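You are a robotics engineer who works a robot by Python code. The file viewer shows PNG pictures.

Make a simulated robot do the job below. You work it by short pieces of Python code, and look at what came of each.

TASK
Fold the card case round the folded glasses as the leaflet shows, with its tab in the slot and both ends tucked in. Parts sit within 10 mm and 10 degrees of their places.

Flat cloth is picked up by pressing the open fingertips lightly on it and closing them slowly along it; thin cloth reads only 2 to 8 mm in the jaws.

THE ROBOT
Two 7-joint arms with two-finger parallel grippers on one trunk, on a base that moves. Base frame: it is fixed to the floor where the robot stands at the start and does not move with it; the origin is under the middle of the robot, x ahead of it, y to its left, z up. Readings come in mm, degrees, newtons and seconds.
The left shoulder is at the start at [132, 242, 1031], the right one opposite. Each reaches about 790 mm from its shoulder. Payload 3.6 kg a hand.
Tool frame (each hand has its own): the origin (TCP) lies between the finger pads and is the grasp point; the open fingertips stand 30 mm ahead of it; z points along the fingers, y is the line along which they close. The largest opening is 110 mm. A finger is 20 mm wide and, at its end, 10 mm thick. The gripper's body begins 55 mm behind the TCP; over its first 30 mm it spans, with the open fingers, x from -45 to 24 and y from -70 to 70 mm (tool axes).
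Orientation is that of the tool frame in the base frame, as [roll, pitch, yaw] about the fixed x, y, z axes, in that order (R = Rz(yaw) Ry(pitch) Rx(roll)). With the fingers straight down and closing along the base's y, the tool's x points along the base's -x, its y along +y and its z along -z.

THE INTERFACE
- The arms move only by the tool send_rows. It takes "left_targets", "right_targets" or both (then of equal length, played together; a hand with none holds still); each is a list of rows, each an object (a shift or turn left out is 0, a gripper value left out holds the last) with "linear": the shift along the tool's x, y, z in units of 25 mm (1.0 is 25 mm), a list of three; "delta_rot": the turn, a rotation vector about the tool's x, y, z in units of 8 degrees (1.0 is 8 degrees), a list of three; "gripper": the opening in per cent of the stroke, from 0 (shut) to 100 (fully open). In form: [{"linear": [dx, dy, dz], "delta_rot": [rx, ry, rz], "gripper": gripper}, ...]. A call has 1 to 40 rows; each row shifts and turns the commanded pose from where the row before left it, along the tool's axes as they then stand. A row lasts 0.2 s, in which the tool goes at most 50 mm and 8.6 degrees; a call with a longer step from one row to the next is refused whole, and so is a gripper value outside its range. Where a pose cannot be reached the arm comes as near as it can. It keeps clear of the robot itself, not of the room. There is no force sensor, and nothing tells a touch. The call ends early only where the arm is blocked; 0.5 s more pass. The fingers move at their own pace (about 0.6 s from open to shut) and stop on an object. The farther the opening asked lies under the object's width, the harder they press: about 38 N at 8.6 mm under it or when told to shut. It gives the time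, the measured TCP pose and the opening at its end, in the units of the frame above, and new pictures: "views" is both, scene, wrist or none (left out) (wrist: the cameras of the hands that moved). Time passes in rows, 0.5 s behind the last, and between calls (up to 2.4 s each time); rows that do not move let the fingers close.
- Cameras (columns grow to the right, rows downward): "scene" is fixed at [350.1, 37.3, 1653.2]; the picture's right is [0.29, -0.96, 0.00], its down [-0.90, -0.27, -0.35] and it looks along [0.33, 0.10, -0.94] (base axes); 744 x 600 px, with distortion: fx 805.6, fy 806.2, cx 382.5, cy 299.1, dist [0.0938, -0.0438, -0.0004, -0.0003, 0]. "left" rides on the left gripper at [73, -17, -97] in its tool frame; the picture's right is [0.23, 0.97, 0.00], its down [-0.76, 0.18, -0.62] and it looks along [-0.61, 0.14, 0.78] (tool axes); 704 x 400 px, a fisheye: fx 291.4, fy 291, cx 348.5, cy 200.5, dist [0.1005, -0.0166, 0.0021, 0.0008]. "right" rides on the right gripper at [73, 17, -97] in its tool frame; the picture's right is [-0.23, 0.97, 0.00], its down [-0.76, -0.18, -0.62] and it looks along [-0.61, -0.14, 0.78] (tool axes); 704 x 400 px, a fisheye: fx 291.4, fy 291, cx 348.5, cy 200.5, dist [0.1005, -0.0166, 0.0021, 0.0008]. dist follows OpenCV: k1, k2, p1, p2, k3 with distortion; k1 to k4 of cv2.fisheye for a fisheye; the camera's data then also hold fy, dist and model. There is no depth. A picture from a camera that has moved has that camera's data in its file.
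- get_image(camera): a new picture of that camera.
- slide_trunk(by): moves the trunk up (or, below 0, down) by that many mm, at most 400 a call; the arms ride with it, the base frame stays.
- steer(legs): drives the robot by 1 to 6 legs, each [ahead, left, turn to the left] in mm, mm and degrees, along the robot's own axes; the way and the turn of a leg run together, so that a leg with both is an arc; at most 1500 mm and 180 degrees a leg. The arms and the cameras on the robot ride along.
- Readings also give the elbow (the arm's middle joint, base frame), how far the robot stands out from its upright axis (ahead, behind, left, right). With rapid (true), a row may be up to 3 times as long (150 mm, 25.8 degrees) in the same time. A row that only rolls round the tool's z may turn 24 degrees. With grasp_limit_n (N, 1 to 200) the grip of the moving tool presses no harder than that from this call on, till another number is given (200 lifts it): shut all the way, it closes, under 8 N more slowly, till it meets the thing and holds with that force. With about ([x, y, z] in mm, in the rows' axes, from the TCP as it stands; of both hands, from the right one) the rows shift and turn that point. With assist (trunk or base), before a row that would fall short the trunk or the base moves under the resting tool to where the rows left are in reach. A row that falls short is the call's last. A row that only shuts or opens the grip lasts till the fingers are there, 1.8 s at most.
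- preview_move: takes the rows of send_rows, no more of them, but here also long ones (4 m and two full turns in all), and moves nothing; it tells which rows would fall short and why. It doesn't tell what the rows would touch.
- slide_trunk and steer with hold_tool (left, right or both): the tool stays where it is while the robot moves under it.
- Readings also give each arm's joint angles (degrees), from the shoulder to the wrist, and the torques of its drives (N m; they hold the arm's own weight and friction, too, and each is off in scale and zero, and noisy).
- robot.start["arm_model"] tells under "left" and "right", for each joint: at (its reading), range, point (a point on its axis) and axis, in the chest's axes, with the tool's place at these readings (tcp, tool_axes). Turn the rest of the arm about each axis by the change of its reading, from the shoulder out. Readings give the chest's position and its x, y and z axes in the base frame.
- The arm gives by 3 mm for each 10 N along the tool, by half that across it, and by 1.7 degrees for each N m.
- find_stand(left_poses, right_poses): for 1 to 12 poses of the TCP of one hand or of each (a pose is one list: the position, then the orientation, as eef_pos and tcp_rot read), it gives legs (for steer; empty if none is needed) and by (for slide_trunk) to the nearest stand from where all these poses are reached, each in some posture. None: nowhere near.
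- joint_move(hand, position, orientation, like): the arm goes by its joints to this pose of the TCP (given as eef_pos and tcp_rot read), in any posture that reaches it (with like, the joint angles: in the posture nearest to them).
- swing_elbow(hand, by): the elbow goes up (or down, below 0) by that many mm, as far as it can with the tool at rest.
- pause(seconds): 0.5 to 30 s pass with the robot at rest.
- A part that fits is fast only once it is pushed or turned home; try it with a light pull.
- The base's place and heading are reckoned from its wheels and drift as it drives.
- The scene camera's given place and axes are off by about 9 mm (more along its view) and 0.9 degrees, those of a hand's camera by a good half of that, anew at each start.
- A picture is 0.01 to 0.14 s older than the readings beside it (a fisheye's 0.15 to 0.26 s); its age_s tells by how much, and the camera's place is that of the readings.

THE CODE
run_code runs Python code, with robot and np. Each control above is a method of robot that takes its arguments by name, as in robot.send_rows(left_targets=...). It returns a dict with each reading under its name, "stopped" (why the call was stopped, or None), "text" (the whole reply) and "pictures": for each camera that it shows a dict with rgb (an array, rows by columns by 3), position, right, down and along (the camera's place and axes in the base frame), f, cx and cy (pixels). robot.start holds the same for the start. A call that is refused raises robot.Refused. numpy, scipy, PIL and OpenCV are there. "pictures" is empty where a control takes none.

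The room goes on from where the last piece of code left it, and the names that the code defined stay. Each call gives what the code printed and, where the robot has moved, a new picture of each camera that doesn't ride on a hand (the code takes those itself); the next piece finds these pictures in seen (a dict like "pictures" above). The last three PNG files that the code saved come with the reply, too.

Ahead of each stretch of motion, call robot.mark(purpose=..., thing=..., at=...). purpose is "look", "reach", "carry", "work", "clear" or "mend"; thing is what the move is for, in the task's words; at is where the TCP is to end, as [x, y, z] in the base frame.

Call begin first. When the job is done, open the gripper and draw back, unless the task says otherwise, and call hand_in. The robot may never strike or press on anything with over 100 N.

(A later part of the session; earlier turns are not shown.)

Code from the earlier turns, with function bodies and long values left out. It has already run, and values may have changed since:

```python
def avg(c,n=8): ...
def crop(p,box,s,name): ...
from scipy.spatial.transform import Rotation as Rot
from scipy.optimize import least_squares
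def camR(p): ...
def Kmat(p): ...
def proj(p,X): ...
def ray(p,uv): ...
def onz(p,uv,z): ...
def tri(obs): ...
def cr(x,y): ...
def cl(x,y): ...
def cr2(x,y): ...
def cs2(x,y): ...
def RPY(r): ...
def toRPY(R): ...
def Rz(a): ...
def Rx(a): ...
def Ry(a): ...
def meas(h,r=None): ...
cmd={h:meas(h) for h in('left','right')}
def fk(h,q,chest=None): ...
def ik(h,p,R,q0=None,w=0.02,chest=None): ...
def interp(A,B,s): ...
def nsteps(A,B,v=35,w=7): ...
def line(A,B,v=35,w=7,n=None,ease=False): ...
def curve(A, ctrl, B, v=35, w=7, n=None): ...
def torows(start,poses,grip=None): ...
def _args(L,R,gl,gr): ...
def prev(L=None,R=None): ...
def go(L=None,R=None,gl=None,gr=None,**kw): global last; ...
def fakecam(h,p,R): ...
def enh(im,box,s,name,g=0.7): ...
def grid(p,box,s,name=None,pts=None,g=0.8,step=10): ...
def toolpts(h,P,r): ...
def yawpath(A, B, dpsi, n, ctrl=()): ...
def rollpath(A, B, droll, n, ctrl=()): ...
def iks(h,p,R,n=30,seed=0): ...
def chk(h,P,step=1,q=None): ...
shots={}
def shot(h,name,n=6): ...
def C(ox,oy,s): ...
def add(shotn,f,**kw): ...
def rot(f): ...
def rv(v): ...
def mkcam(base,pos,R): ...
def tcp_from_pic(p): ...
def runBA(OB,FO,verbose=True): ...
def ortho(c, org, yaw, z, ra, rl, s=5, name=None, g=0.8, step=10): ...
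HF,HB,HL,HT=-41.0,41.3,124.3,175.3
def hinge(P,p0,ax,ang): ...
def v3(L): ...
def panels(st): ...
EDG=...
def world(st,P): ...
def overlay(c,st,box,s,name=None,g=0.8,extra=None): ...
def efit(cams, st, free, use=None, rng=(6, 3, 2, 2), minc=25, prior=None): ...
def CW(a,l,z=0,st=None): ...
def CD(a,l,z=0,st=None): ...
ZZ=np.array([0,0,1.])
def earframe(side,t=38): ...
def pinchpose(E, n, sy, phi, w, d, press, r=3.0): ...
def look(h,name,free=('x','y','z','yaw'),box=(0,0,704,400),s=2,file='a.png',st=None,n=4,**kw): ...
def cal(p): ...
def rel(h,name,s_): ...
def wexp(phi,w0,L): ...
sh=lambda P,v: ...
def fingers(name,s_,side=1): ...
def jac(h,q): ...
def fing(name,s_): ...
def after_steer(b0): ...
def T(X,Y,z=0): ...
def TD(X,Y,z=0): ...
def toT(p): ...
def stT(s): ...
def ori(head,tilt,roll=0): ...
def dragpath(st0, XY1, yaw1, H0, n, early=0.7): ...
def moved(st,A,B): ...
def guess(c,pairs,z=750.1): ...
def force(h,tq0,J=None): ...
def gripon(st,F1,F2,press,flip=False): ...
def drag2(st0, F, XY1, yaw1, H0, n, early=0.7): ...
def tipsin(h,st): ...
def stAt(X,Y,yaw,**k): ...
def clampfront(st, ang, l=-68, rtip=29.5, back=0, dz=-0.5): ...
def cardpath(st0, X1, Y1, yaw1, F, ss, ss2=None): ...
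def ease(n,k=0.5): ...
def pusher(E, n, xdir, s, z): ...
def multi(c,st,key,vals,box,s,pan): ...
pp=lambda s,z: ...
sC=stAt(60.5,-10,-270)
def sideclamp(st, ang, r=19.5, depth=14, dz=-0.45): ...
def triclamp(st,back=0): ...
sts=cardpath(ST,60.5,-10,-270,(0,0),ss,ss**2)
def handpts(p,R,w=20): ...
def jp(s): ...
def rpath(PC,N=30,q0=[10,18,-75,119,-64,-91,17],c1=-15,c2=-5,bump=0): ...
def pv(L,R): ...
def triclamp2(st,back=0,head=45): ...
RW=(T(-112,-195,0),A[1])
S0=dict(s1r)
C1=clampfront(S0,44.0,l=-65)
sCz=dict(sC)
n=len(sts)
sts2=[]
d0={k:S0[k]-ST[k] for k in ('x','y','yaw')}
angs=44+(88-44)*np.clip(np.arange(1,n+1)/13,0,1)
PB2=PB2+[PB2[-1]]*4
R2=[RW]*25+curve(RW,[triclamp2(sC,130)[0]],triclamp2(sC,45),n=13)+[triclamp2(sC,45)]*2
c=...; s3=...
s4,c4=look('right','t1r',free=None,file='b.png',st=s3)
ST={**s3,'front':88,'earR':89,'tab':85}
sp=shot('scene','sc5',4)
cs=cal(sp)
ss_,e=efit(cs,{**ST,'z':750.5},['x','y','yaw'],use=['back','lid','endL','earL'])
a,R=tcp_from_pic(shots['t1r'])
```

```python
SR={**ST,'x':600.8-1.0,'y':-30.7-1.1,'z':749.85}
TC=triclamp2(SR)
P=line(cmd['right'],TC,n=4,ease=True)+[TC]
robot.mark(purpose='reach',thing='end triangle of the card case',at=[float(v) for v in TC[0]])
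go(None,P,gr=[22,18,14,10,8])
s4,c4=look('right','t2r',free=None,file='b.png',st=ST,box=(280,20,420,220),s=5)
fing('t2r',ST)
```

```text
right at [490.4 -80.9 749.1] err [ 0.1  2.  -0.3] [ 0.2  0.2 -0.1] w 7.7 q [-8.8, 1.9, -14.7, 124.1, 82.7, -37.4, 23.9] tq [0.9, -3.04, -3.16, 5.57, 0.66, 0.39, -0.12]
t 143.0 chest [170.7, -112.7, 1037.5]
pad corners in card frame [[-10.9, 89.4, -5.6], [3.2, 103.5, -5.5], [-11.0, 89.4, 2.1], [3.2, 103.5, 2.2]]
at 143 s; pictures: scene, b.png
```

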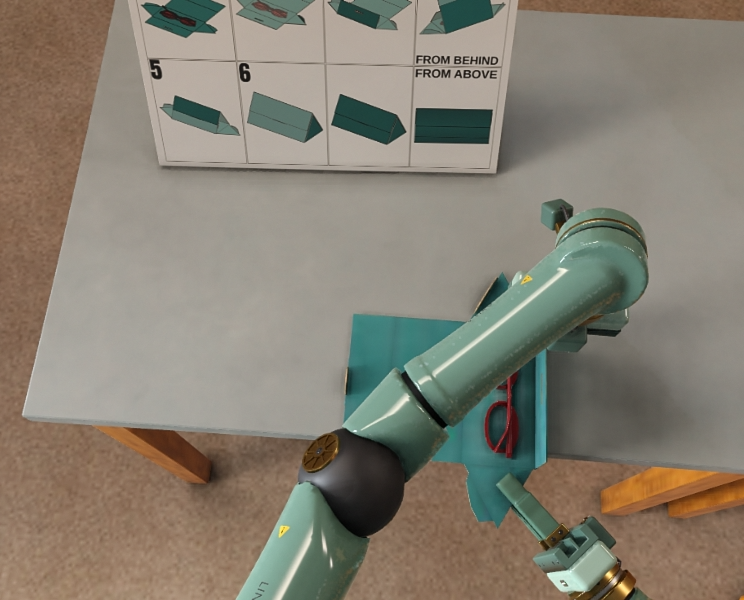

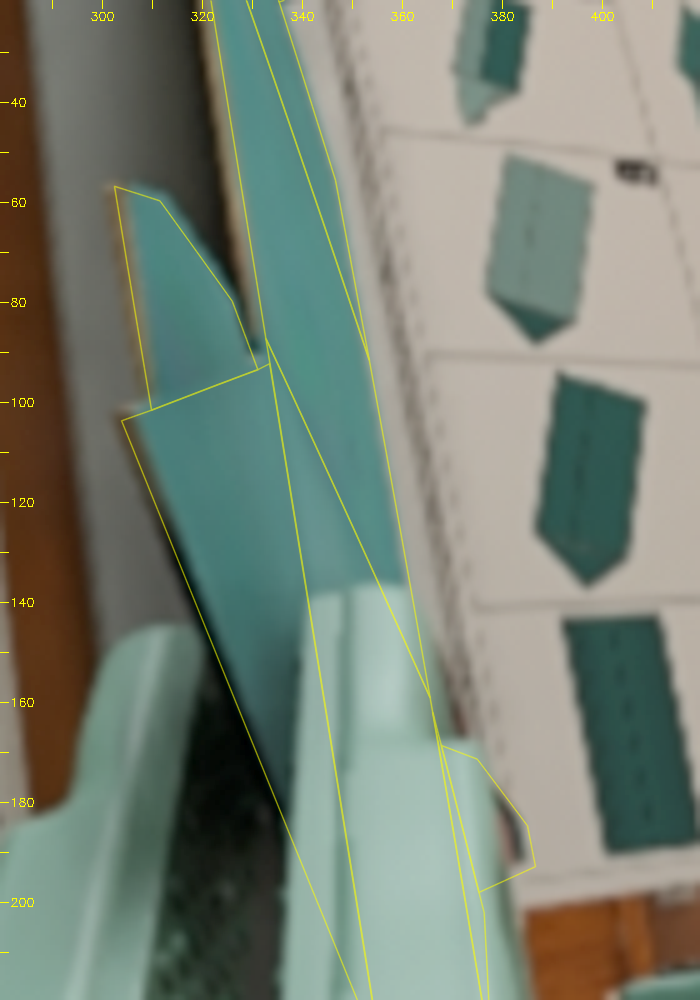

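```python
TC=sh(TC,np.array([0,0,1.0]))
robot.mark(purpose='reach',thing='end triangle of the card case',at=[float(v) for v in TC[0]])
go(None,[TC,TC,TC],gr=[8,0,0],grasp_limit_n=7)
SL={**ST,'x':600.8,'y':-30.7+1.1,'z':750.9}
E,nn,tt=earframe(1,42) 
def earframe2(st,side,t=42):
    n=CD(0.868,0.496*side,0,st); tt=CD(-0.496,0.868*side,0,st); return CW(32.5,92*side,0,st)+t*tt,n,tt
E,nn,tt=earframe2(SL,1,38)
EP=lambda s,z: pusher(E,nn,-tt,s,z)
A0=cmd['left']; A1=sh(A0,CD(-15,0,9,SL)); A2=sh(A0,CD(-15,0,32,SL))
B=EP(26,-15)
PL=line(A0,A1,n=3)+[A2]+curve(A2,[A2[0]+TD(-20,20,50),T(-110,60,110),B[0]+nn*25+ZZ*40],B,n=20)+[B,B]
def handptsL(p,R): return np.array([p+R@v for v in ([0,0,30],[73,-17,-97],[-45,70,-70],[-45,-70,-70],[24,70,-70],[24,-70,-70],[0,0,-190])])
for p,R in PL[::2]:
    H=handptsL(p,R); print('tip',toT(H[0]).round(),'cam',toT(H[1]).round(),'low',toT(H[H[:,2].argmin()]).round())
print(pv(PL+[EP(0,0),EP(-13,12)],None)); chk('left',PL,4)
```

```text
right at [492.  -80.8 749.9] err [ 1.7  2.1 -0.5] [ 0.2  0.3 -0.1] w 1.3 q [-8.7, 1.8, -14.7, 124.4, 82.2, -37.7, 24.6] tq [1.52, -2.31, -2.87, 5.78, 0.65, 0.42, -0.07]
t 143.9 chest [170.7, -112.7, 1037.5]
tip [126. -57.  33.] cam [199. -44. 160.] low [126. -57.  33.]
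tip [126. -67.  39.] cam [199. -54. 166.] low [126. -67.  39.]
tip [121. -65.  69.] cam [192. -46. 196.] low [121. -65.  69.]
tip [103. -56.  79.] cam [170. -20. 206.] low [103. -56.  79.]
tip [ 78. -44.  84.] cam [137.  13. 207.] low [ 78. -44.  84.]
tip [ 47. -31.  85.] cam [ 98.  50. 198.] low [ 47. -31.  85.]
tip [ 13. -15.  82.] cam [ 54.  88. 179.] low [ 13. -15.  82.]
tip [-20.   1.  74.] cam [ 11. 124. 150.] low [-20.   1.  74.]
tip [-49.  17.  59.] cam [-29. 153. 112.] low [-134.  114.   41.]
tip [-71.  29.  38.] cam [-59. 173.  66.] low [-158.  117.   -0.]
tip [-80.  34.  13.] cam [-74. 181.  20.] low [-168.  112.  -41.]
tip [-77.  30.  -7.] cam [-75. 177. -18.] low [-166.   98.  -73.]
tip [-74.  26. -14.] cam [-74. 173. -31.] low [-163.   90.  -84.]
every row is in reach
[  88.  -17.  -50.   46.   93. -136.  -81.] 0.0 0.0
[  90.  -16.  -49.   51.  100. -141.  -73.] 0.0 0.0
[  80.    0.  -49.   87.  107. -137.  -59.] 0.0 0.0
[  56.   10.  -35.  120.   94. -126.  -61.] 0.0 0.0
[  19.    8.  -17.  140.   78. -101.  -91.] 0.0 0.0
[  -7.   -5.   -2.  133.   90.  -82. -136.] 0.0 0.0
[  -9.  -11.    1.  122.  102.  -79. -154.] 0.0 0.0
[  -9.  -11.    1.  122.  102.  -79. -154.] 0.0 0.0
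at 144 s; pictures: scene
```

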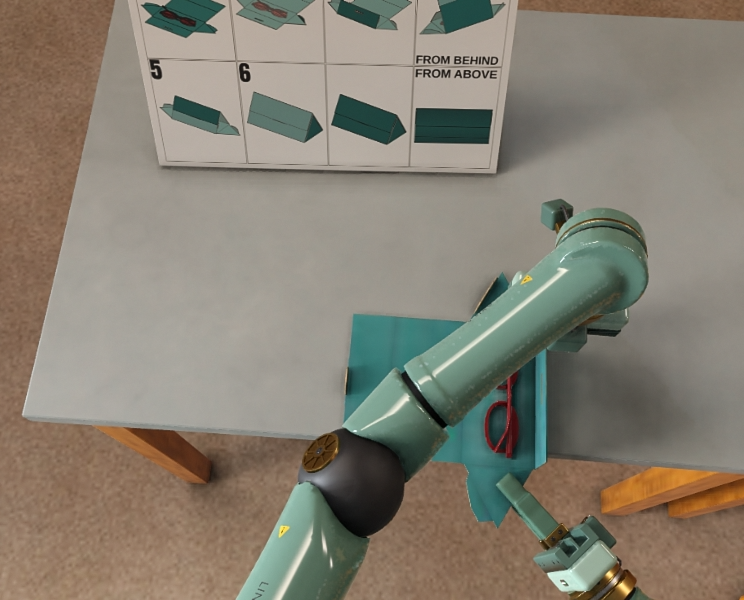

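```python
robot.mark(purpose='reach',thing='second ear of the card case',at=[float(v) for v in B[0]])
gl=[12,24,36,38,38,38]+[0]*(len(PL)-6)
go(PL,[TC]*len(PL),gl=gl,gr=0,grasp_limit_n=38)
sp=shot('scene','sc6',4); cs=cal(sp)
ss_,e=efit(cs,{**ST,'z':750.3,'front':44},['x','y','yaw','front']); print(stT(ss_))
ortho(cs,(ss_['x'],ss_['y']),ss_['yaw'],753,(-60,80),(-90,170),s=4,name='c.png')
s5,c5=look('left','e1',free=None,file='a.png',st={**ST,'front':44,'z':751.5},box=(200,0,500,240),s=4)
fing('e1',{**ST,'z':751.5})
```

```text
left at [436.7  -3.3 732.8] err [-1.3 -0.1 -3.1] [ 0.1 -0.1  0.3] w 0.0 q [-7.5, 11.0, -13.6, 121.7, 102.7, -50.1, -161.1] tq [1.37, -0.22, -0.21, 6.87, 0.59, 0.32, 0.07]
right at [492.3 -81.  749.8] err [ 2.   1.9 -0.6] [ 0.2  0.2 -0.1] w 1.3 q [-8.7, 1.8, -14.6, 124.4, 82.3, -37.6, 24.5] tq [1.37, -2.19, -2.94, 5.34, 0.59, 0.31, -0.07]
t 149.2 chest [170.7, -112.6, 1037.3]
fit n [319] med 0.21 {'x': 601.73, 'y': -30.58, 'yaw': -257.26, 'front': 49.14}
(array([ 64.4, -10.8,   0.2]), np.float64(89.94))
pad corners in card frame [[32.0, 145.9, -17.5], [42.0, 128.5, -17.4], [32.0, 145.9, -17.5], [42.0, 128.5, -17.4]]
at 149 s; pictures: scene, c.png, a.png
```

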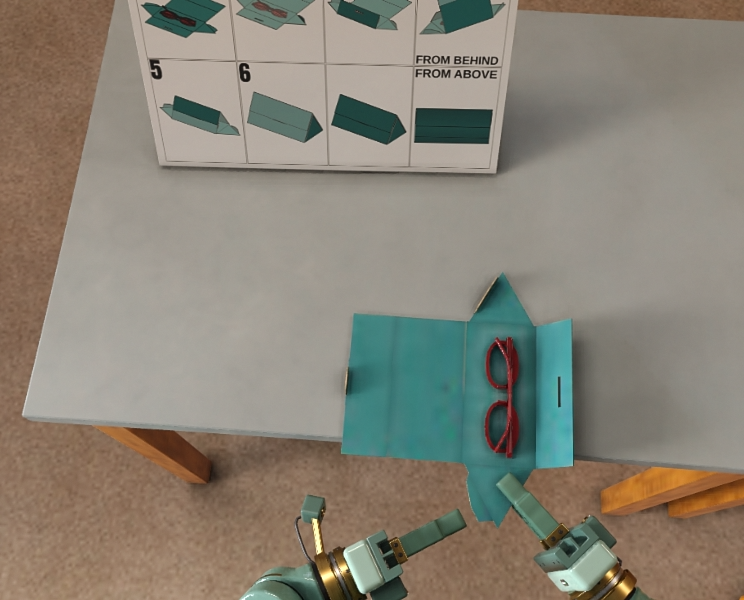

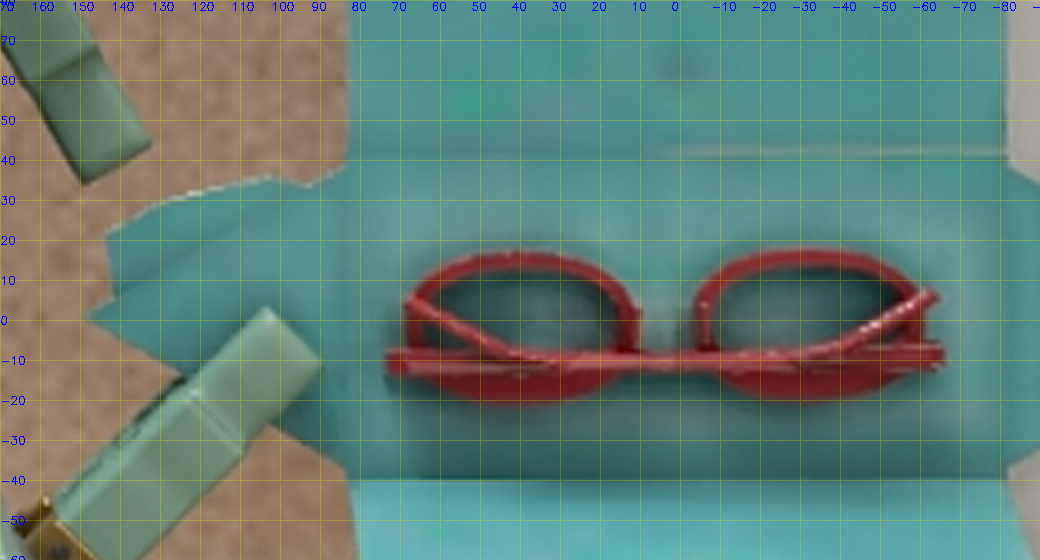

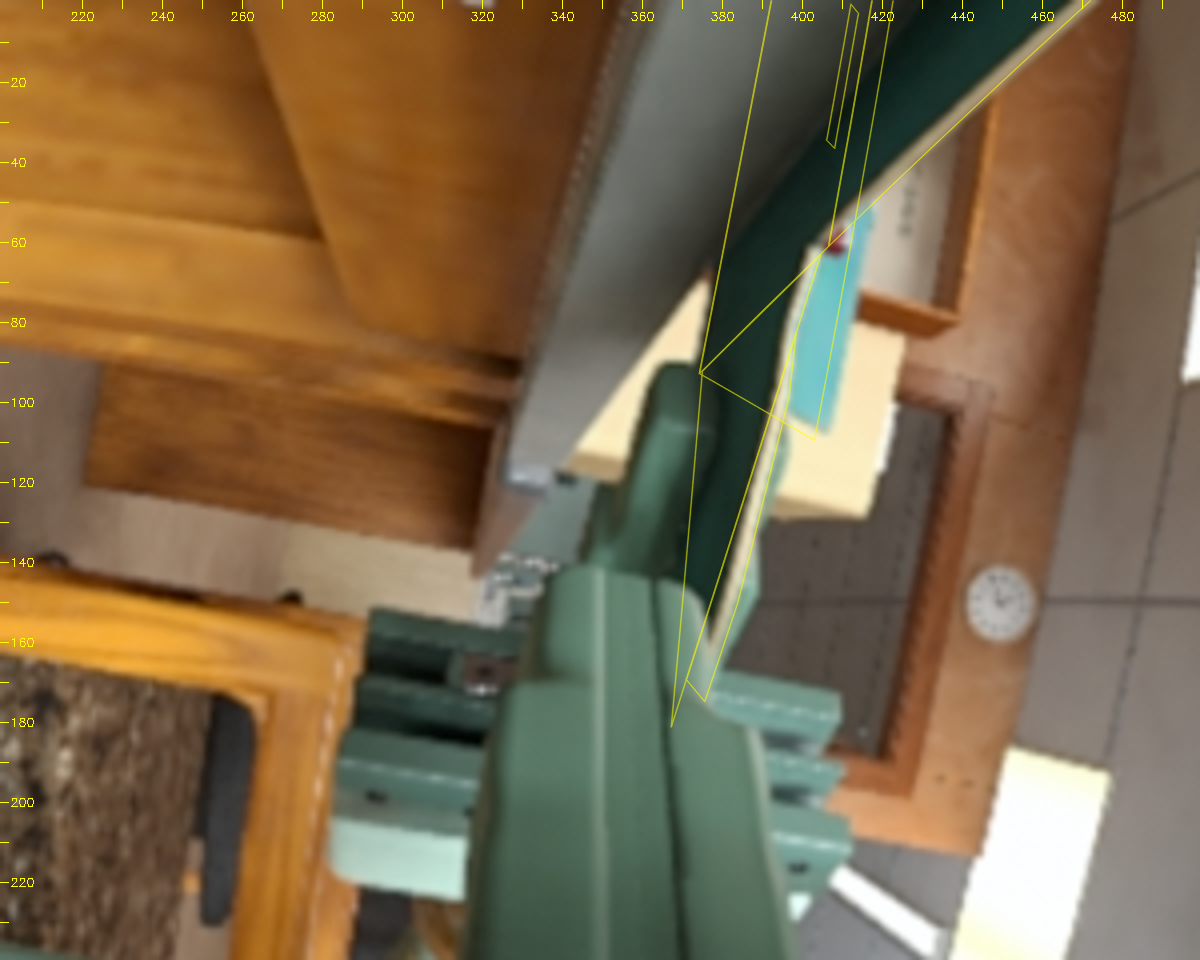

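```python
dz=2.6
path=[(18,-15),(10,-14),(8,-10),(6,-5),(4,0),(3,5),(3,10),(2,14),(-1,14.5),(-5,13.5),(-10,12.8),(-13,12.2),(-13,12.2)]
P=[EP(s-0.3,z+dz) for s,z in path]
print(pv(P,None))
robot.mark(purpose='work',thing='second ear of the card case',at=[float(v) for v in P[-1][0]])
go(P,None,gl=0)
s5,c5=look('left','e2',free=None,file='a.png',st={**ST,'front':47,'z':751.5,'earL':171},box=(280,60,440,220),s=6)
fing('e2',{**ST,'z':751.5})
s4,c4=look('right','e2r',free=None,file='b.png',st={**ST,'front':47,'z':751.5,'earL':171},box=(280,20,420,220),s=5)
```

```text
every row is in reach
left at [464.5 -33.7 766.2] err [-0.1 -1.6  0.5] [ 0.1 -0.1  0.3] w 0.0 q [-2.1, 7.3, -18.1, 124.3, 88.9, -49.2, -148.1] tq [2.81, -2.25, -0.83, 6.13, 0.49, 0.43, 0.08]
t 151.9 chest [170.8, -112.7, 1037.2]
pad corners in card frame [[-2.2, 127.8, 16.0], [7.7, 110.5, 16.0], [-2.2, 127.8, 16.0], [7.7, 110.5, 16.0]]
at 152 s; pictures: scene, a.png, b.png
```

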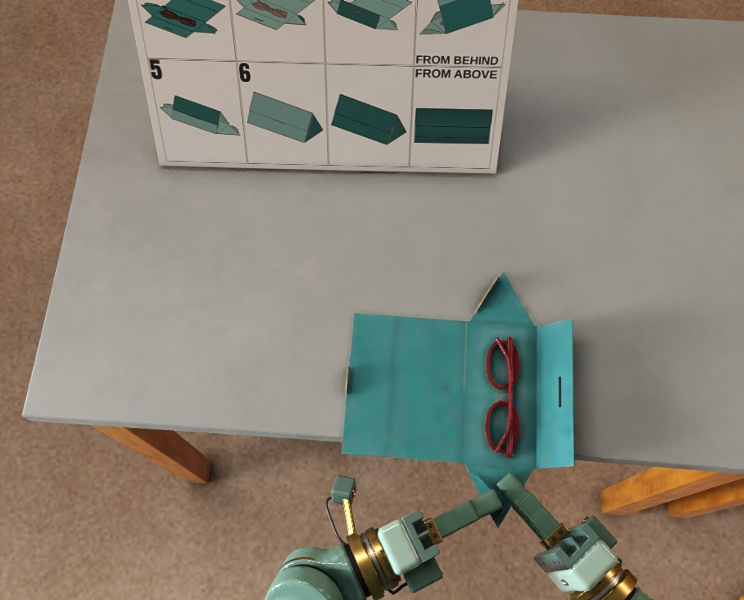

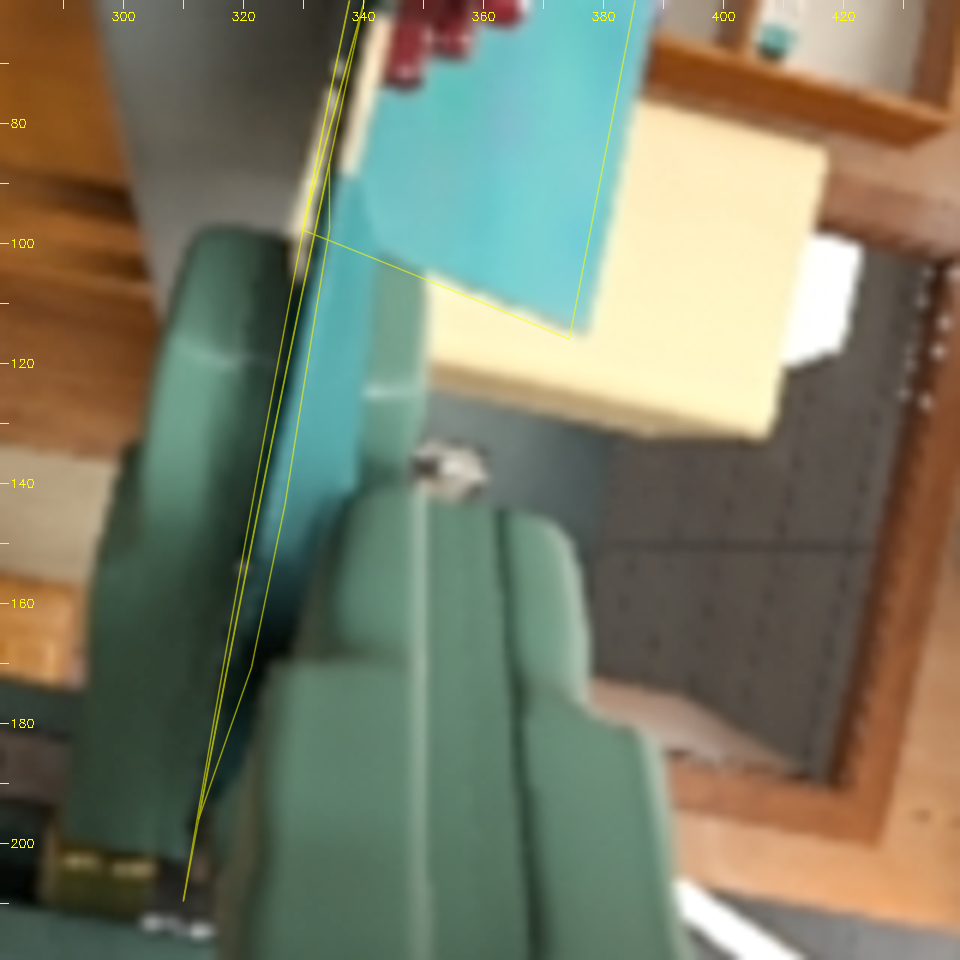

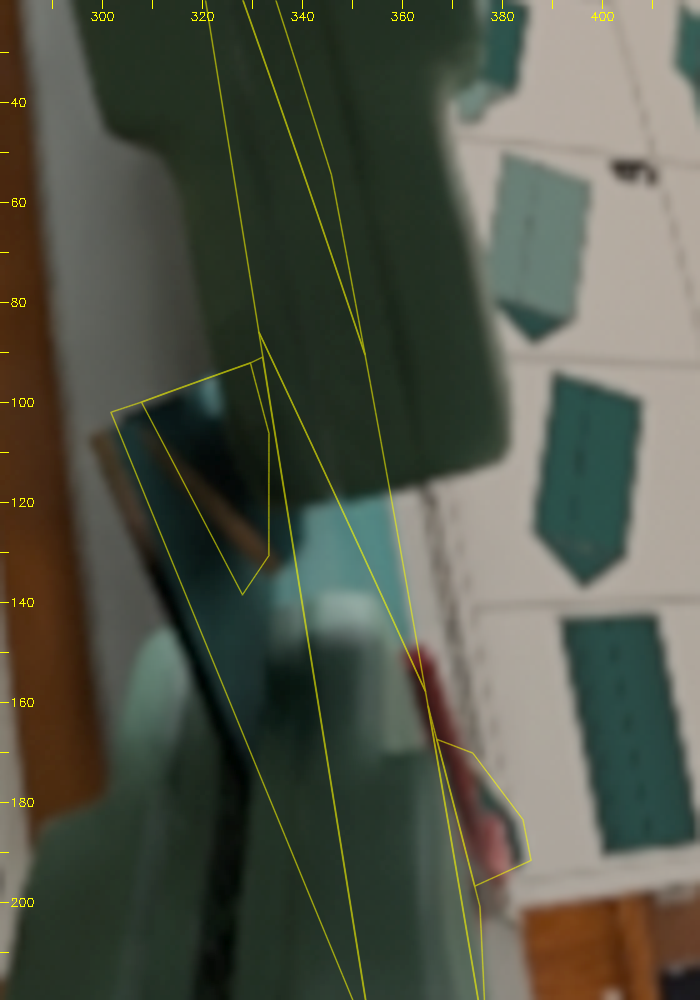

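```python
P=[EP(-14,12.2+dz-2),EP(-14,12.2+dz-3.2),EP(-14,12.2+dz-3.2)]
robot.mark(purpose='work',thing='second ear of the card case',at=[float(v) for v in P[-1][0]])
go(P,None,gl=0)
s4,c4=look('right','e3r',free=None,file='b.png',st={**ST,'front':47,'z':751.5,'earL':171},box=(280,60,400,200),s=6)
shot('left','e3',2); fing('e3',{**ST,'z':751.5})
```

```text
left at [464.2 -33.7 762.3] err [-0.9 -1.1 -0.2] [-0.2 -0.2  0.2] w 0.0 q [-2.1, 7.2, -18.2, 123.5, 89.6, -48.9, -149.4] tq [2.49, -1.0, -0.28, 5.55, 0.45, 0.34, 0.0]
t 152.6 chest [170.7, -112.7, 1037.2]
pad corners in card frame [[-4.3, 126.7, 11.9], [5.7, 109.4, 12.0], [-4.3, 126.7, 11.9], [5.7, 109.4, 12.0]]
at 153 s; pictures: scene, b.png
```

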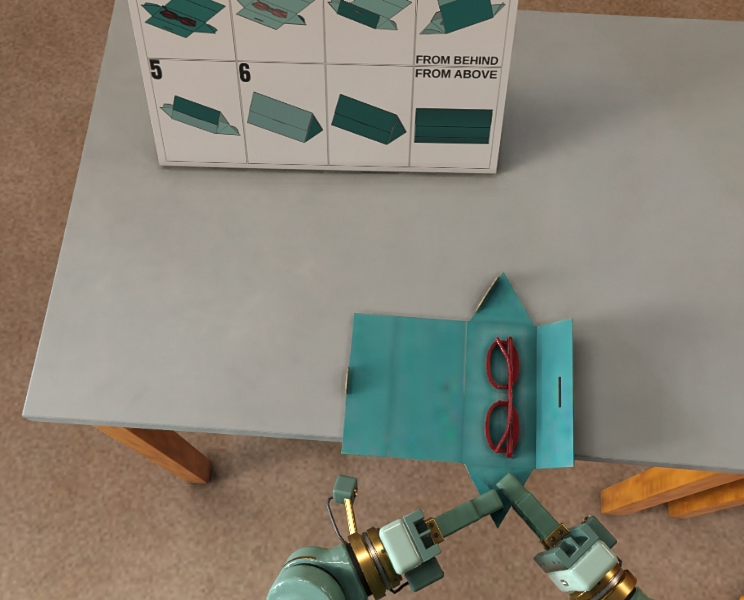

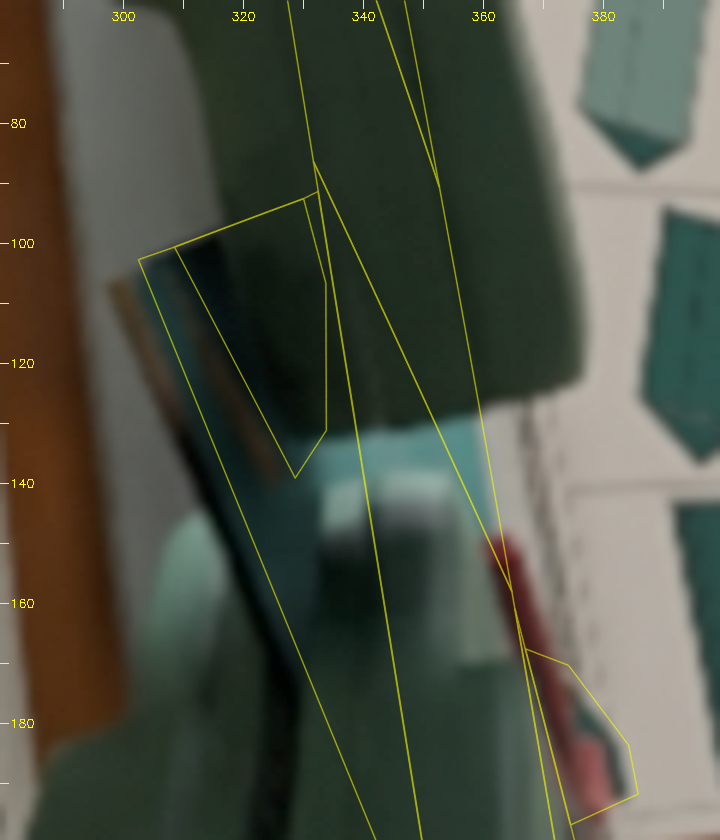

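```python
SL={**ST,'x':601.0+0.5,'y':-30.7+1.0,'z':750.9,'front':49}
SR={**ST,'x':601.0-1.0,'y':-30.7-1.1,'z':750.6,'front':49}
def lhand(st,a,l,z,head,pitch):
    # tip centre at card (a,l,z); head 0 = along -l, -90 = along -a; camera on the table side
    h=np.radians(head); f=np.radians(pitch)
    d=CD(np.sin(h),-np.cos(h),0,st); x=CD(np.cos(h),np.sin(h),0,st)
    zt=d*np.cos(f)-ZZ*np.sin(f)
    return CW(a,l,z,st)-30*zt,np.c_[x,np.cross(zt,x),zt]
print(np.round(toRPY(lhand(SL,0,0,0,-60.3,0)[1]),1),np.round(toRPY(cmd['left'][1]),1))
out=[EP(-9,13.5+1),EP(-1,14+1),EP(10,15),EP(24,14)]
U0=lhand(SL,116,76,-17,-45,0)
PL=out+curve(out[-1],[out[-1][0]+TD(-5,35,-5),U0[0]+TD(-45,10,-8)],U0,n=14)
SCp=sideclamp(SR,49,depth=-14)
Rb=triclamp2({**SR,'z':750.85},32)
PR=[TC]*4+[TC]+line(TC,Rb,n=3)
PR2=curve(Rb,[Rb[0]+TD(-12,-14,4)],SCp,n=20)
PR=PR+PR2
print(np.degrees(Rot.from_matrix(Rb[1].T@SCp[1]).as_rotvec()))
PL=PL+[PL[-1]]*(len(PR)-len(PL))
for p,R in PR[::2]:
    H=handpts(p,R); print('tip',toT(H[0]).round(),'cam',toT(H[1]).round(),'wr',toT(H[-1]).round())
for p,R in PL[:18:2]:
    H=handptsL(p,R); print('L tip',toT(H[0]).round(),'cam',toT(H[1]).round())
chk('right',PR,2)
ext=[sideclamp(SR,49),sideclamp(SR,85),sideclamp(SR,122)]
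print(pv(PL+[PL[-1]]*3,PR+ext))
```

```text
[90.   0.  42.7] [90.   0.  42.7]
[-50.87 -23.18 122.82]
tip [-35. -16.   0.] cam [-176.  -54.   17.] wr [-190. -172.    0.]
tip [-35. -16.   0.] cam [-176.  -54.   17.] wr [-190. -172.    0.]
tip [-35. -16.   0.] cam [-176.  -54.   17.] wr [-190. -172.    0.]
tip [-50. -31.   0.] cam [-191.  -70.   17.] wr [-205. -187.    0.]
tip [-57. -39.   1.] cam [-199.  -78.   19.] wr [-214. -194.   -4.]
tip [-58. -42.   4.] cam [-199.  -79.   25.] wr [-220. -190.  -15.]
tip [-58. -46.   7.] cam [-199.  -83.   33.] wr [-228. -182.  -27.]
tip [-57. -51.  11.] cam [-197.  -88.   42.] wr [-237. -169.  -36.]
tip [-53. -56.  14.] cam [-191.  -95.   51.] wr [-244. -150.  -40.]
tip [-49. -59.  17.] cam [-184. -102.   58.] wr [-250. -128.  -38.]
tip [-44. -62.  17.] cam [-176. -109.   61.] wr [-254. -107.  -29.]
tip [-40. -64.  17.] cam [-170. -116.   62.] wr [-256.  -90.  -17.]
tip [-37. -65.  16.] cam [-165. -122.   61.] wr [-256.  -77.   -3.]
tip [-35. -66.  15.] cam [-162. -125.   60.] wr [-255.  -69.   10.]
L tip [-57.  -4.  15.] cam [-57. 142.  -2.]
L tip [-66.  12.  16.] cam [-66. 159.  -1.]
L tip [-74.  29.  14.] cam [-75. 176.  -3.]
L tip [-73.  44.  10.] cam [-79. 190.  -7.]
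L tip [-70.  62.   4.] cam [-82. 207. -13.]
L tip [-62.  81.  -5.] cam [-81. 226. -22.]
L tip [-49.  97. -13.] cam [-75. 241. -30.]
L tip [-32. 106. -17.] cam [-64. 248. -34.]
L tip [-17. 107. -17.] cam [-54. 248. -34.]
[ -9.   2. -15. 124.  83. -38.  24.] 0.0 0.0
[ -9.   2. -15. 124.  83. -38.  24.] 0.0 0.0
[ -9.   2. -15. 124.  83. -38.  24.] 0.0 0.0
[-12.   5. -13. 127.  87. -37.  22.] 0.0 0.0
[-14.   5. -12. 127.  93. -37.  19.] 0.0 0.0
[-15.   3. -11. 125. 102. -36.  17.] 0.0 0.0
[-17.  -1. -10. 123. 112. -37.  17.] 0.0 0.0
[-19.  -6. -10. 121. 121. -37.  19.] 0.0 0.0
[-21. -10. -10. 120. 129. -36.  23.] 0.0 0.0
[-23. -15. -12. 120. 135. -33.  28.] 0.0 0.0
[-24. -19. -14. 120. 139. -28.  33.] 0.0 0.0
[-26. -21. -17. 121. 147. -21.  33.] 0.0 0.0
[-26. -21. -20. 123. 162. -14.  24.] 0.4 0.3
[-27. -21. -21. 125. 162.  -7.  30.] 3.3 2.5
[-27. -21. -22. 126. 162.  -5.  32.] 4.3 3.2
every row is in reach
at 153 s; pictures: scene
```

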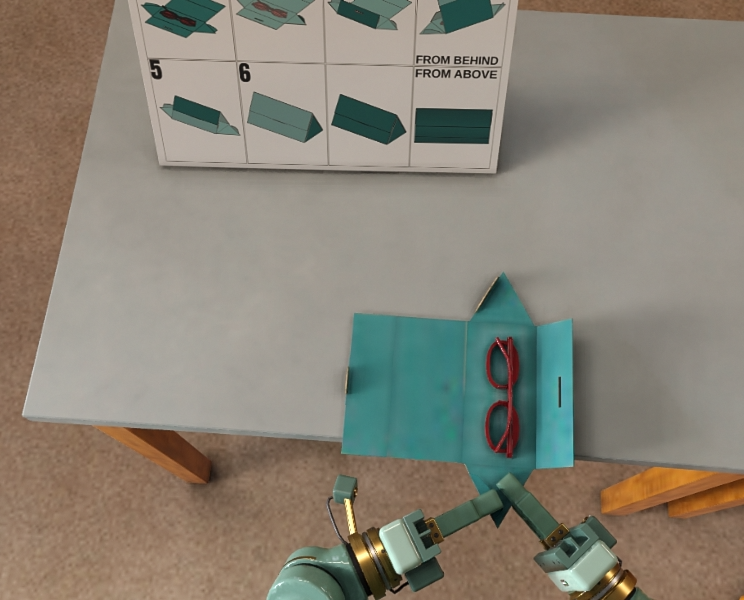

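```python
PR=[TC]*5+line(TC,Rb,n=3)+rollpath(Rb,SCp,131,16,ctrl=[Rb[0]+TD(-14,-16,4)])+[SCp]*2
PL=out+curve(out[-1],[out[-1][0]+TD(-5,35,-5),U0[0]+TD(-45,10,-8)],U0,n=16); PL=PL+[PL[-1]]*(len(PR)-len(PL))
for p,R in PR[7::2]:
    H=handpts(p,R); print('tip',toT(H[0]).round(),'cam',toT(H[1]).round(),'wr',toT(H[-1]).round())
print(max(np.degrees(Rot.from_matrix(a[1].T@b[1]).magnitude()) for a,b in zip(PR[:-1],PR[1:])))
ext=[sideclamp(SR,49),sideclamp(SR,85),sideclamp(SR,122)]
print(pv(PL+[PL[-1]]*3,PR+ext))
```

```text
tip [-57. -39.   0.] cam [-198.  -77.   17.] wr [-212. -195.    0.]
tip [-57. -43.   1.] cam [-197.  -74.   36.] wr [-225. -184.    1.]
tip [-57. -48.   2.] cam [-193.  -76.   54.] wr [-238. -173.    2.]
tip [-56. -54.   5.] cam [-185.  -83.   70.] wr [-249. -160.    5.]
tip [-51. -58.   8.] cam [-174.  -93.   82.] wr [-254. -143.    8.]
tip [-45. -60.  11.] cam [-165. -104.   85.] wr [-256. -123.   11.]
tip [-40. -62.  12.] cam [-160. -115.   81.] wr [-257. -103.   12.]
tip [-36. -64.  14.] cam [-159. -123.   72.] wr [-256.  -84.   14.]
tip [-34. -66.  15.] cam [-161. -127.   59.] wr [-254.  -66.   15.]
tip [-34. -66.  15.] cam [-161. -127.   59.] wr [-254.  -66.   15.]
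9.38423941300519
right hand would fall short: row 19, 20, 21, 22, 23, 24, 25, 26, 27, 28, 29 (row 19: the arm would meet the robot's body; short by 3.0 mm and 10.0 degrees; another posture of the arm reaches the last pose; with assist the robot lo
at 153 s; pictures: scene
```

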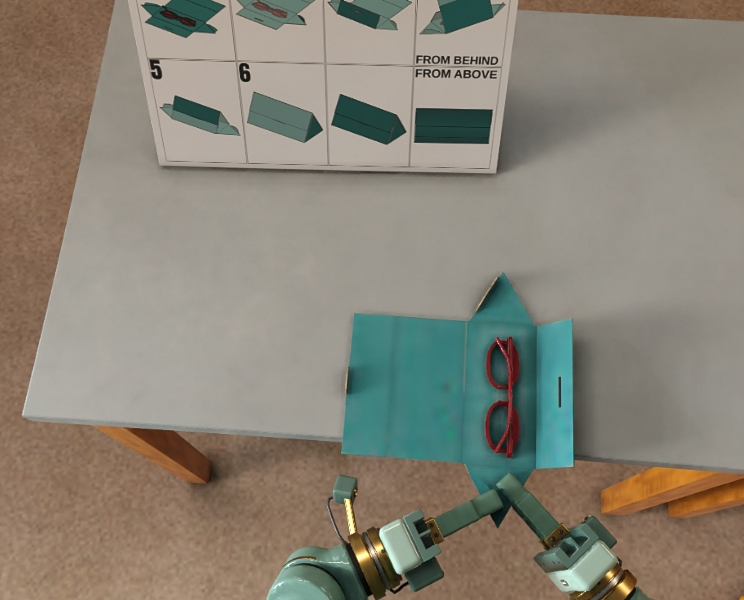

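```python
PR=[TC]*5+line(TC,Rb,n=3)+curve(Rb,[Rb[0]+TD(-12,-14,4)],SCp,n=21)+[SCp]*2
print(len(PR),max(np.degrees(Rot.from_matrix(a[1].T@b[1]).magnitude()) for a,b in zip(PR[:-1],PR[1:])))
ext=[sideclamp(SR,49),sideclamp(SR,70),sideclamp(SR,95),sideclamp(SR,124),sideclamp(SR,124,depth=-10),sh(sideclamp(SR,124,depth=-20),TD(0,-20,0))]
print(pv(None,PR+ext))
PL=out+curve(out[-1],[out[-1][0]+TD(-5,35,-5),U0[0]+TD(-45,10,-8)],U0,n=18); PL=PL+[PL[-1]]*(len(PR)-len(PL))
print(pv(PL,PR))
# table edge and back overhang from the scene picture
sp=shot('scene','sc7',4); cs=cal(sp)
ortho(cs,(601.7,-30.6),-257.26,750.1,(-120,200),(30,110),s=3,name='c.png')
```

```text
31 8.255204095439213
every row is in reach
every row is in reach
at 153 s; pictures: scene, c.png
```

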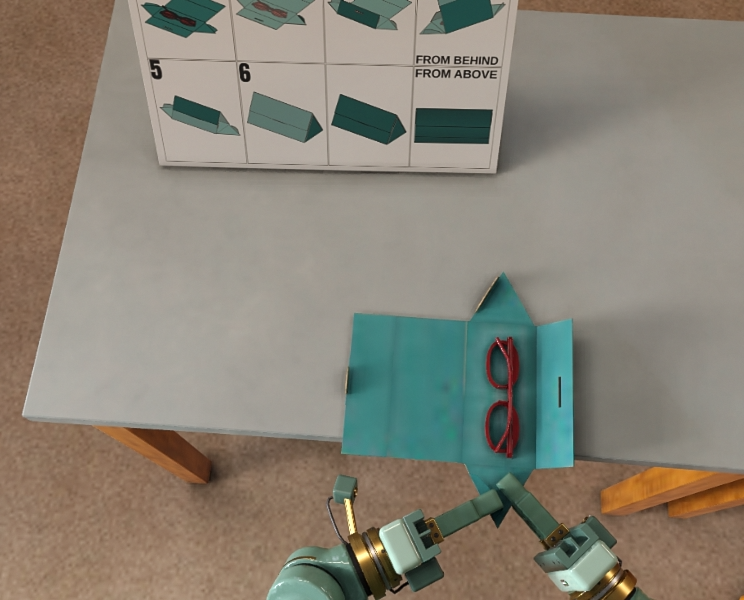

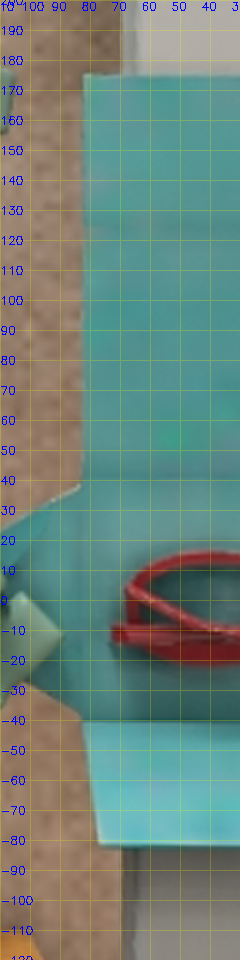

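```python
U0=lhand(SL,116,77,-16,-45,0)
PL=out+curve(out[-1],[out[-1][0]+TD(-5,35,-5),U0[0]+TD(-45,10,-8)],U0,n=18); PL=PL+[PL[-1]]*(len(PR)-len(PL))
robot.mark(purpose='reach',thing='slot flap and back panel of the card case',at=[float(v) for v in SCp[0]])
go(PL,PR,gl=0,gr=[0,0,0,0,10,10,10,12]+[16]*(len(PR)-8))
sp=shot('scene','sc8',4); cs=cal(sp)
ss_,e=efit(cs,{**ST,'z':750.3,'front':49,'earL':89},['x','y','yaw','front'],use=['back','lid','front','endL','endR']); print(stT(ss_))
s4,c4=look('right','f1r',free=None,file='b.png',st={**ST,'front':49,'z':751.3,'earL':89})
s5,c5=look('left','u1',free=None,file='a.png',st={**ST,'front':49,'z':751.3,'earL':89})
fing('f1r',{**ST,'z':751.3}); fing('u1',{**ST,'z':751.3})
```

```text
left at [473.4  81.6 733.6] err [-1.6 -0.4 -1.3] [-0.3 -0.1  0. ] w 0.0 q [-6.4, 9.8, -3.8, 119.8, 103.0, -43.2, -161.7] tq [2.16, 0.45, 0.45, 6.73, 0.6, 0.29, 0.04]
right at [ 490.  -111.6  765.7] err [1.2 1.  0.8] [ 0.4  0.1 -0.1] w 16.3 q [5.2, 17.6, -56.1, 124.3, 77.8, 69.0, 97.5] tq [1.94, -2.5, -2.04, 5.26, -0.64, -0.5, -0.19]
t 159.6 chest [172.1, -112.4, 1037.5]
fit n [259] med 0.19 {'x': 601.62, 'y': -30.5, 'yaw': -257.3, 'front': 51.07}
(array([ 64.3, -10.7,   0.2]), np.float64(89.9))
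pad corners in card frame [[-41.4, 97.0, 11.2], [-54.6, 97.0, 26.2], [-53.6, 97.1, 0.4], [-66.8, 97.0, 15.4]]
pad corners in card frame [[109.4, 83.7, -15.8], [123.5, 69.5, -15.9], [109.4, 83.7, -15.8], [123.5, 69.5, -15.9]]
at 160 s; pictures: scene, b.png, a.png
```

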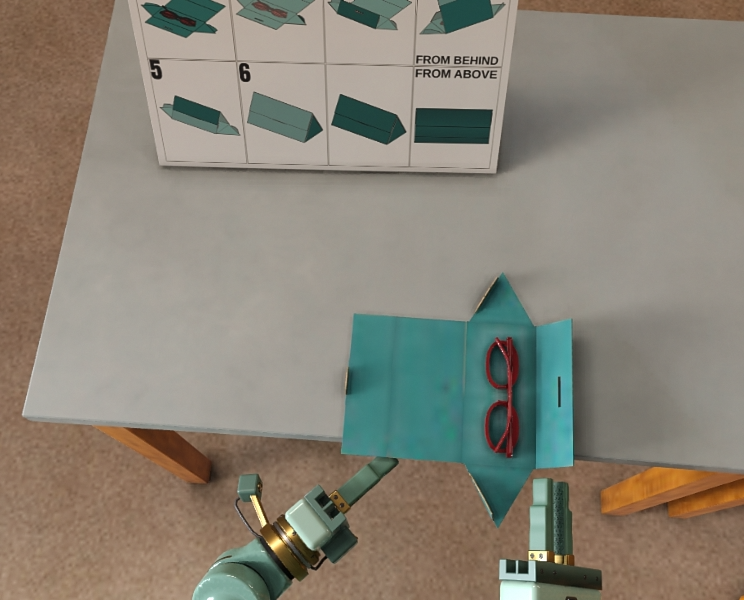

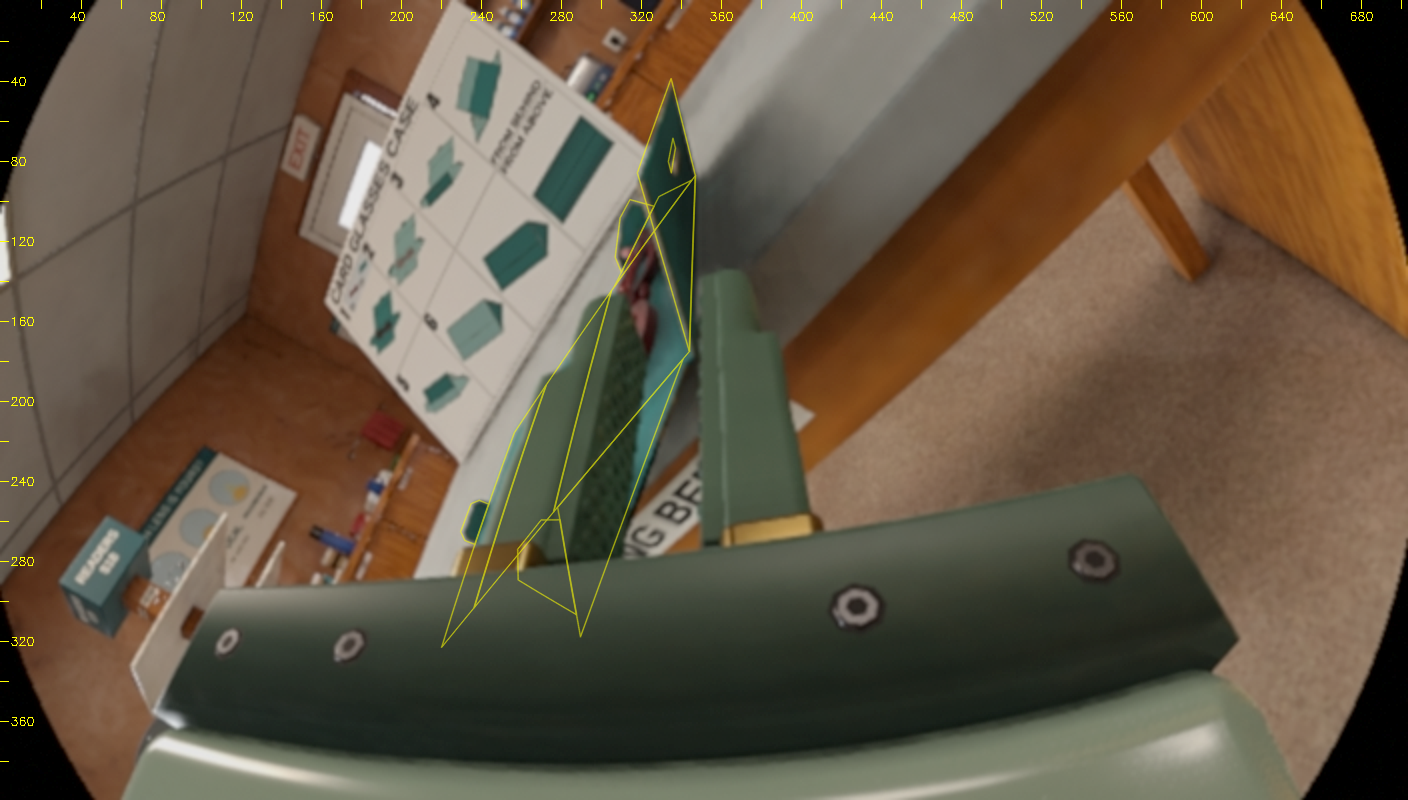

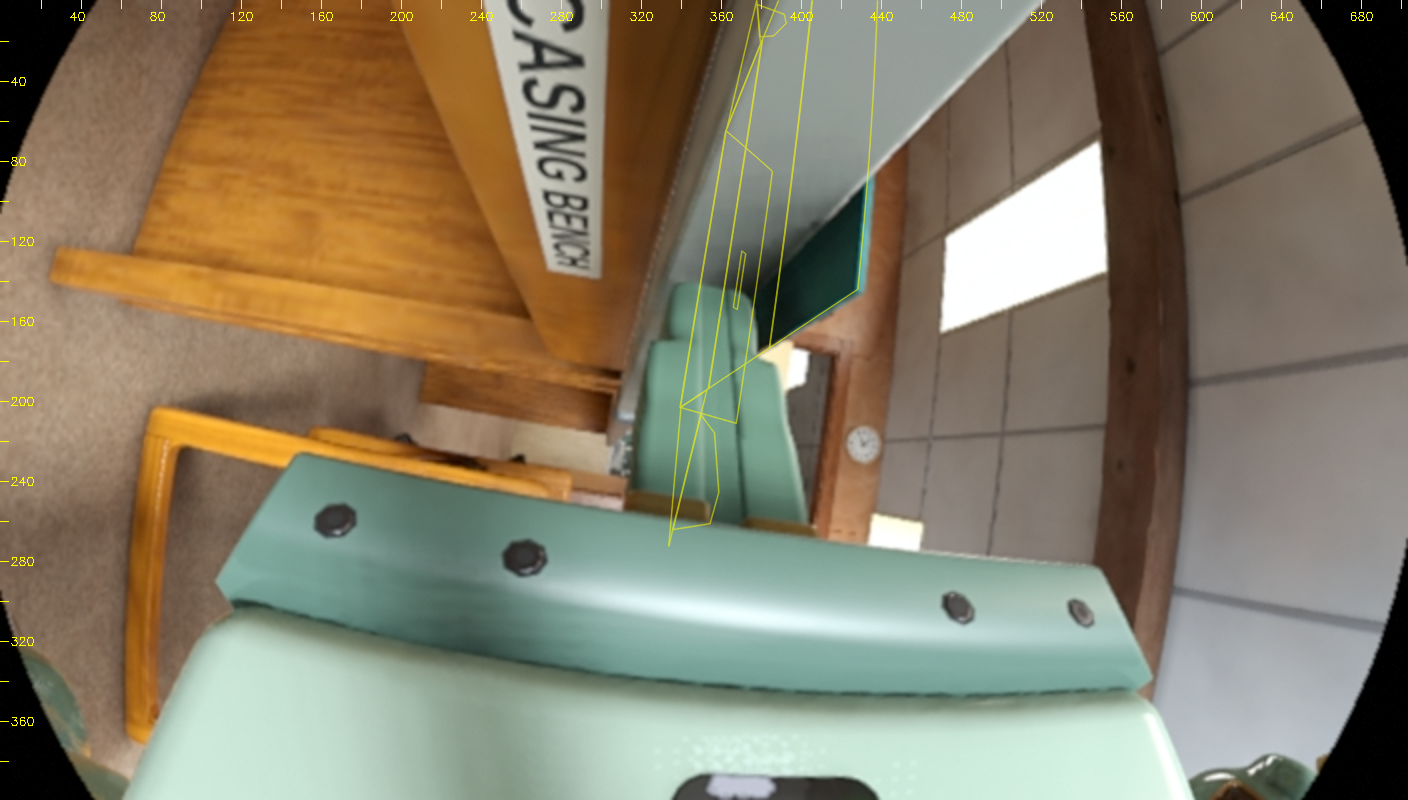

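```python
ST={**ST,'front':49,'z':751.3,'earL':89}
overlay(c4,ST,(300,30,370,190),7,'b.png')
crop(shots['f1r'],(300,30,370,190),7,'a.png')
ortho(cs,(ss_['x'],ss_['y']),ss_['yaw'],750.3,(-50,50),(70,160),s=6,name='c.png')
print(EDG)
```

```text
{'front': [(0, 1), (1, 2), (2, 3)], 'slot': [(0, 1), (1, 2), (2, 3), (3, 4)], 'back': [(0, 1), (2, 3)], 'lid': [(0, 1), (1, 2), (3, 4), (4, 5)], 'tab': [(0, 1), (1, 2), (2, 3), (3, 4), (4, 5)], 'endL': [(0, 1), (1, 2), (3, 4)], 'endR': [(0, 1), (1, 2), (3, 4)], 'earL': [(0, 1), (1, 2), (2, 3), (3, 4)], 'earR': [(0, 1), (1, 2), (2, 3), (3, 4)]}
at 160 s; pictures: b.png, a.png, c.png
```

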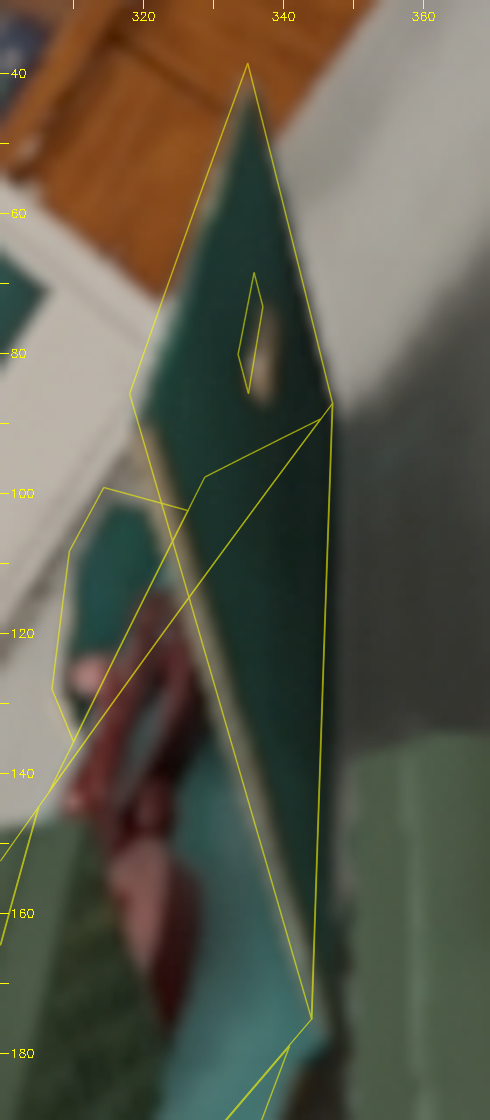

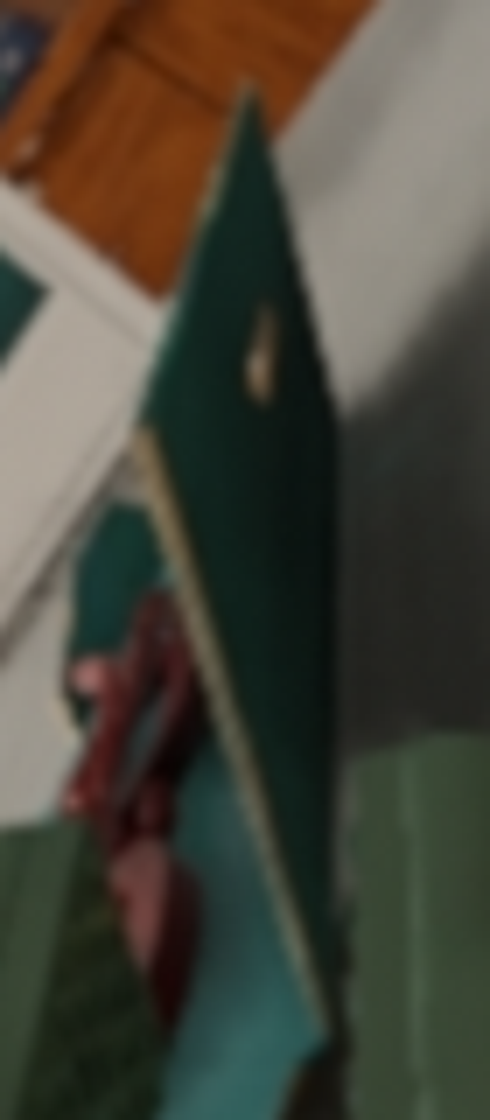

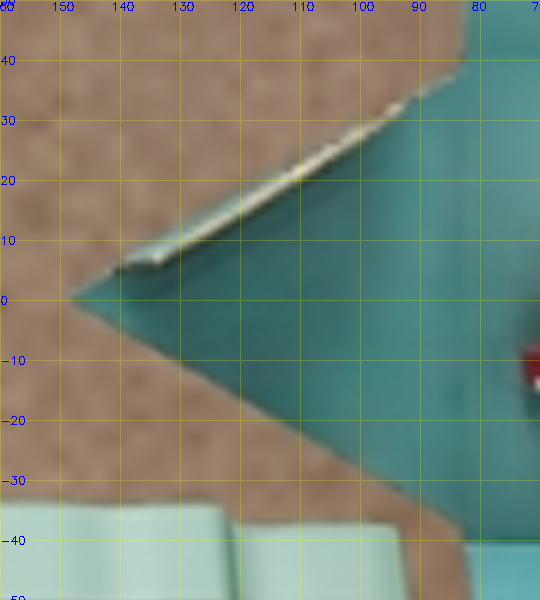

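```python
def fpt(st,r,l):
    f=np.radians(st['front']); return CW(HF-r*np.cos(f),l,-0.45+r*np.sin(f),st)
obs=[((50.3,82.5),(319.9,90.6)),((0,82.5),(345.8,177.4)),((50.3,-82.5),(334.9,40.9)),((0,-82.5),(347.2,89.0))]
def f(x):
    s={**ST,'x':x[0],'y':x[1],'z':x[2],'front':x[3],'yaw':x[4]}
    return np.r_[np.concatenate([(proj(c4,np.array([fpt(s,*a)]))[0]-u)*w for (a,u),w in zip(obs,(1,1,0.7,0.4))]),0.15*(x[0]-601.3),0.15*(x[1]+30.6),0.15*(x[2]-751),1*(x[4]+257.25)]
sol=least_squares(f,[601,-30.7,751,49,-257.2]); print(sol.x,sol.fun.round(1))
SRc={**ST,**dict(zip(('x','y','z','front','yaw'),sol.x))}
fing('f1r',SRc)
SR=rel('right','f1r',SRc); print(SR, stT(SR))
a,R=tcp_from_pic(shots['f1r']); print(np.degrees(Rot.from_matrix(R@cmd['right'][1].T).as_rotvec()))
```

```text
[ 601.54  -28.89  749.41   49.47 -257.02] [-0.2 -0.1 -0.   0.1  0.4  0.2  0.3  0.1  0.   0.3 -0.2  0.2]
pad corners in card frame [[-43.0, 98.6, 13.1], [-56.2, 98.6, 28.1], [-55.2, 98.7, 2.3], [-68.4, 98.7, 17.3]]
{'x': np.float64(601.6440230556701), 'y': np.float64(-29.464558996687103), 'z': np.float64(749.589087321531), 'yaw': np.float64(-257.01889427298914), 'front': np.float64(49.47048940180529), 'earR': 89, 'tab': 85, 'earL': 89} (array([64.5, -9.7, -0.5]), np.float64(90.18))
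[ 0.29  0.27 -0.06]
at 160 s; pictures: none, as the robot has not moved
```

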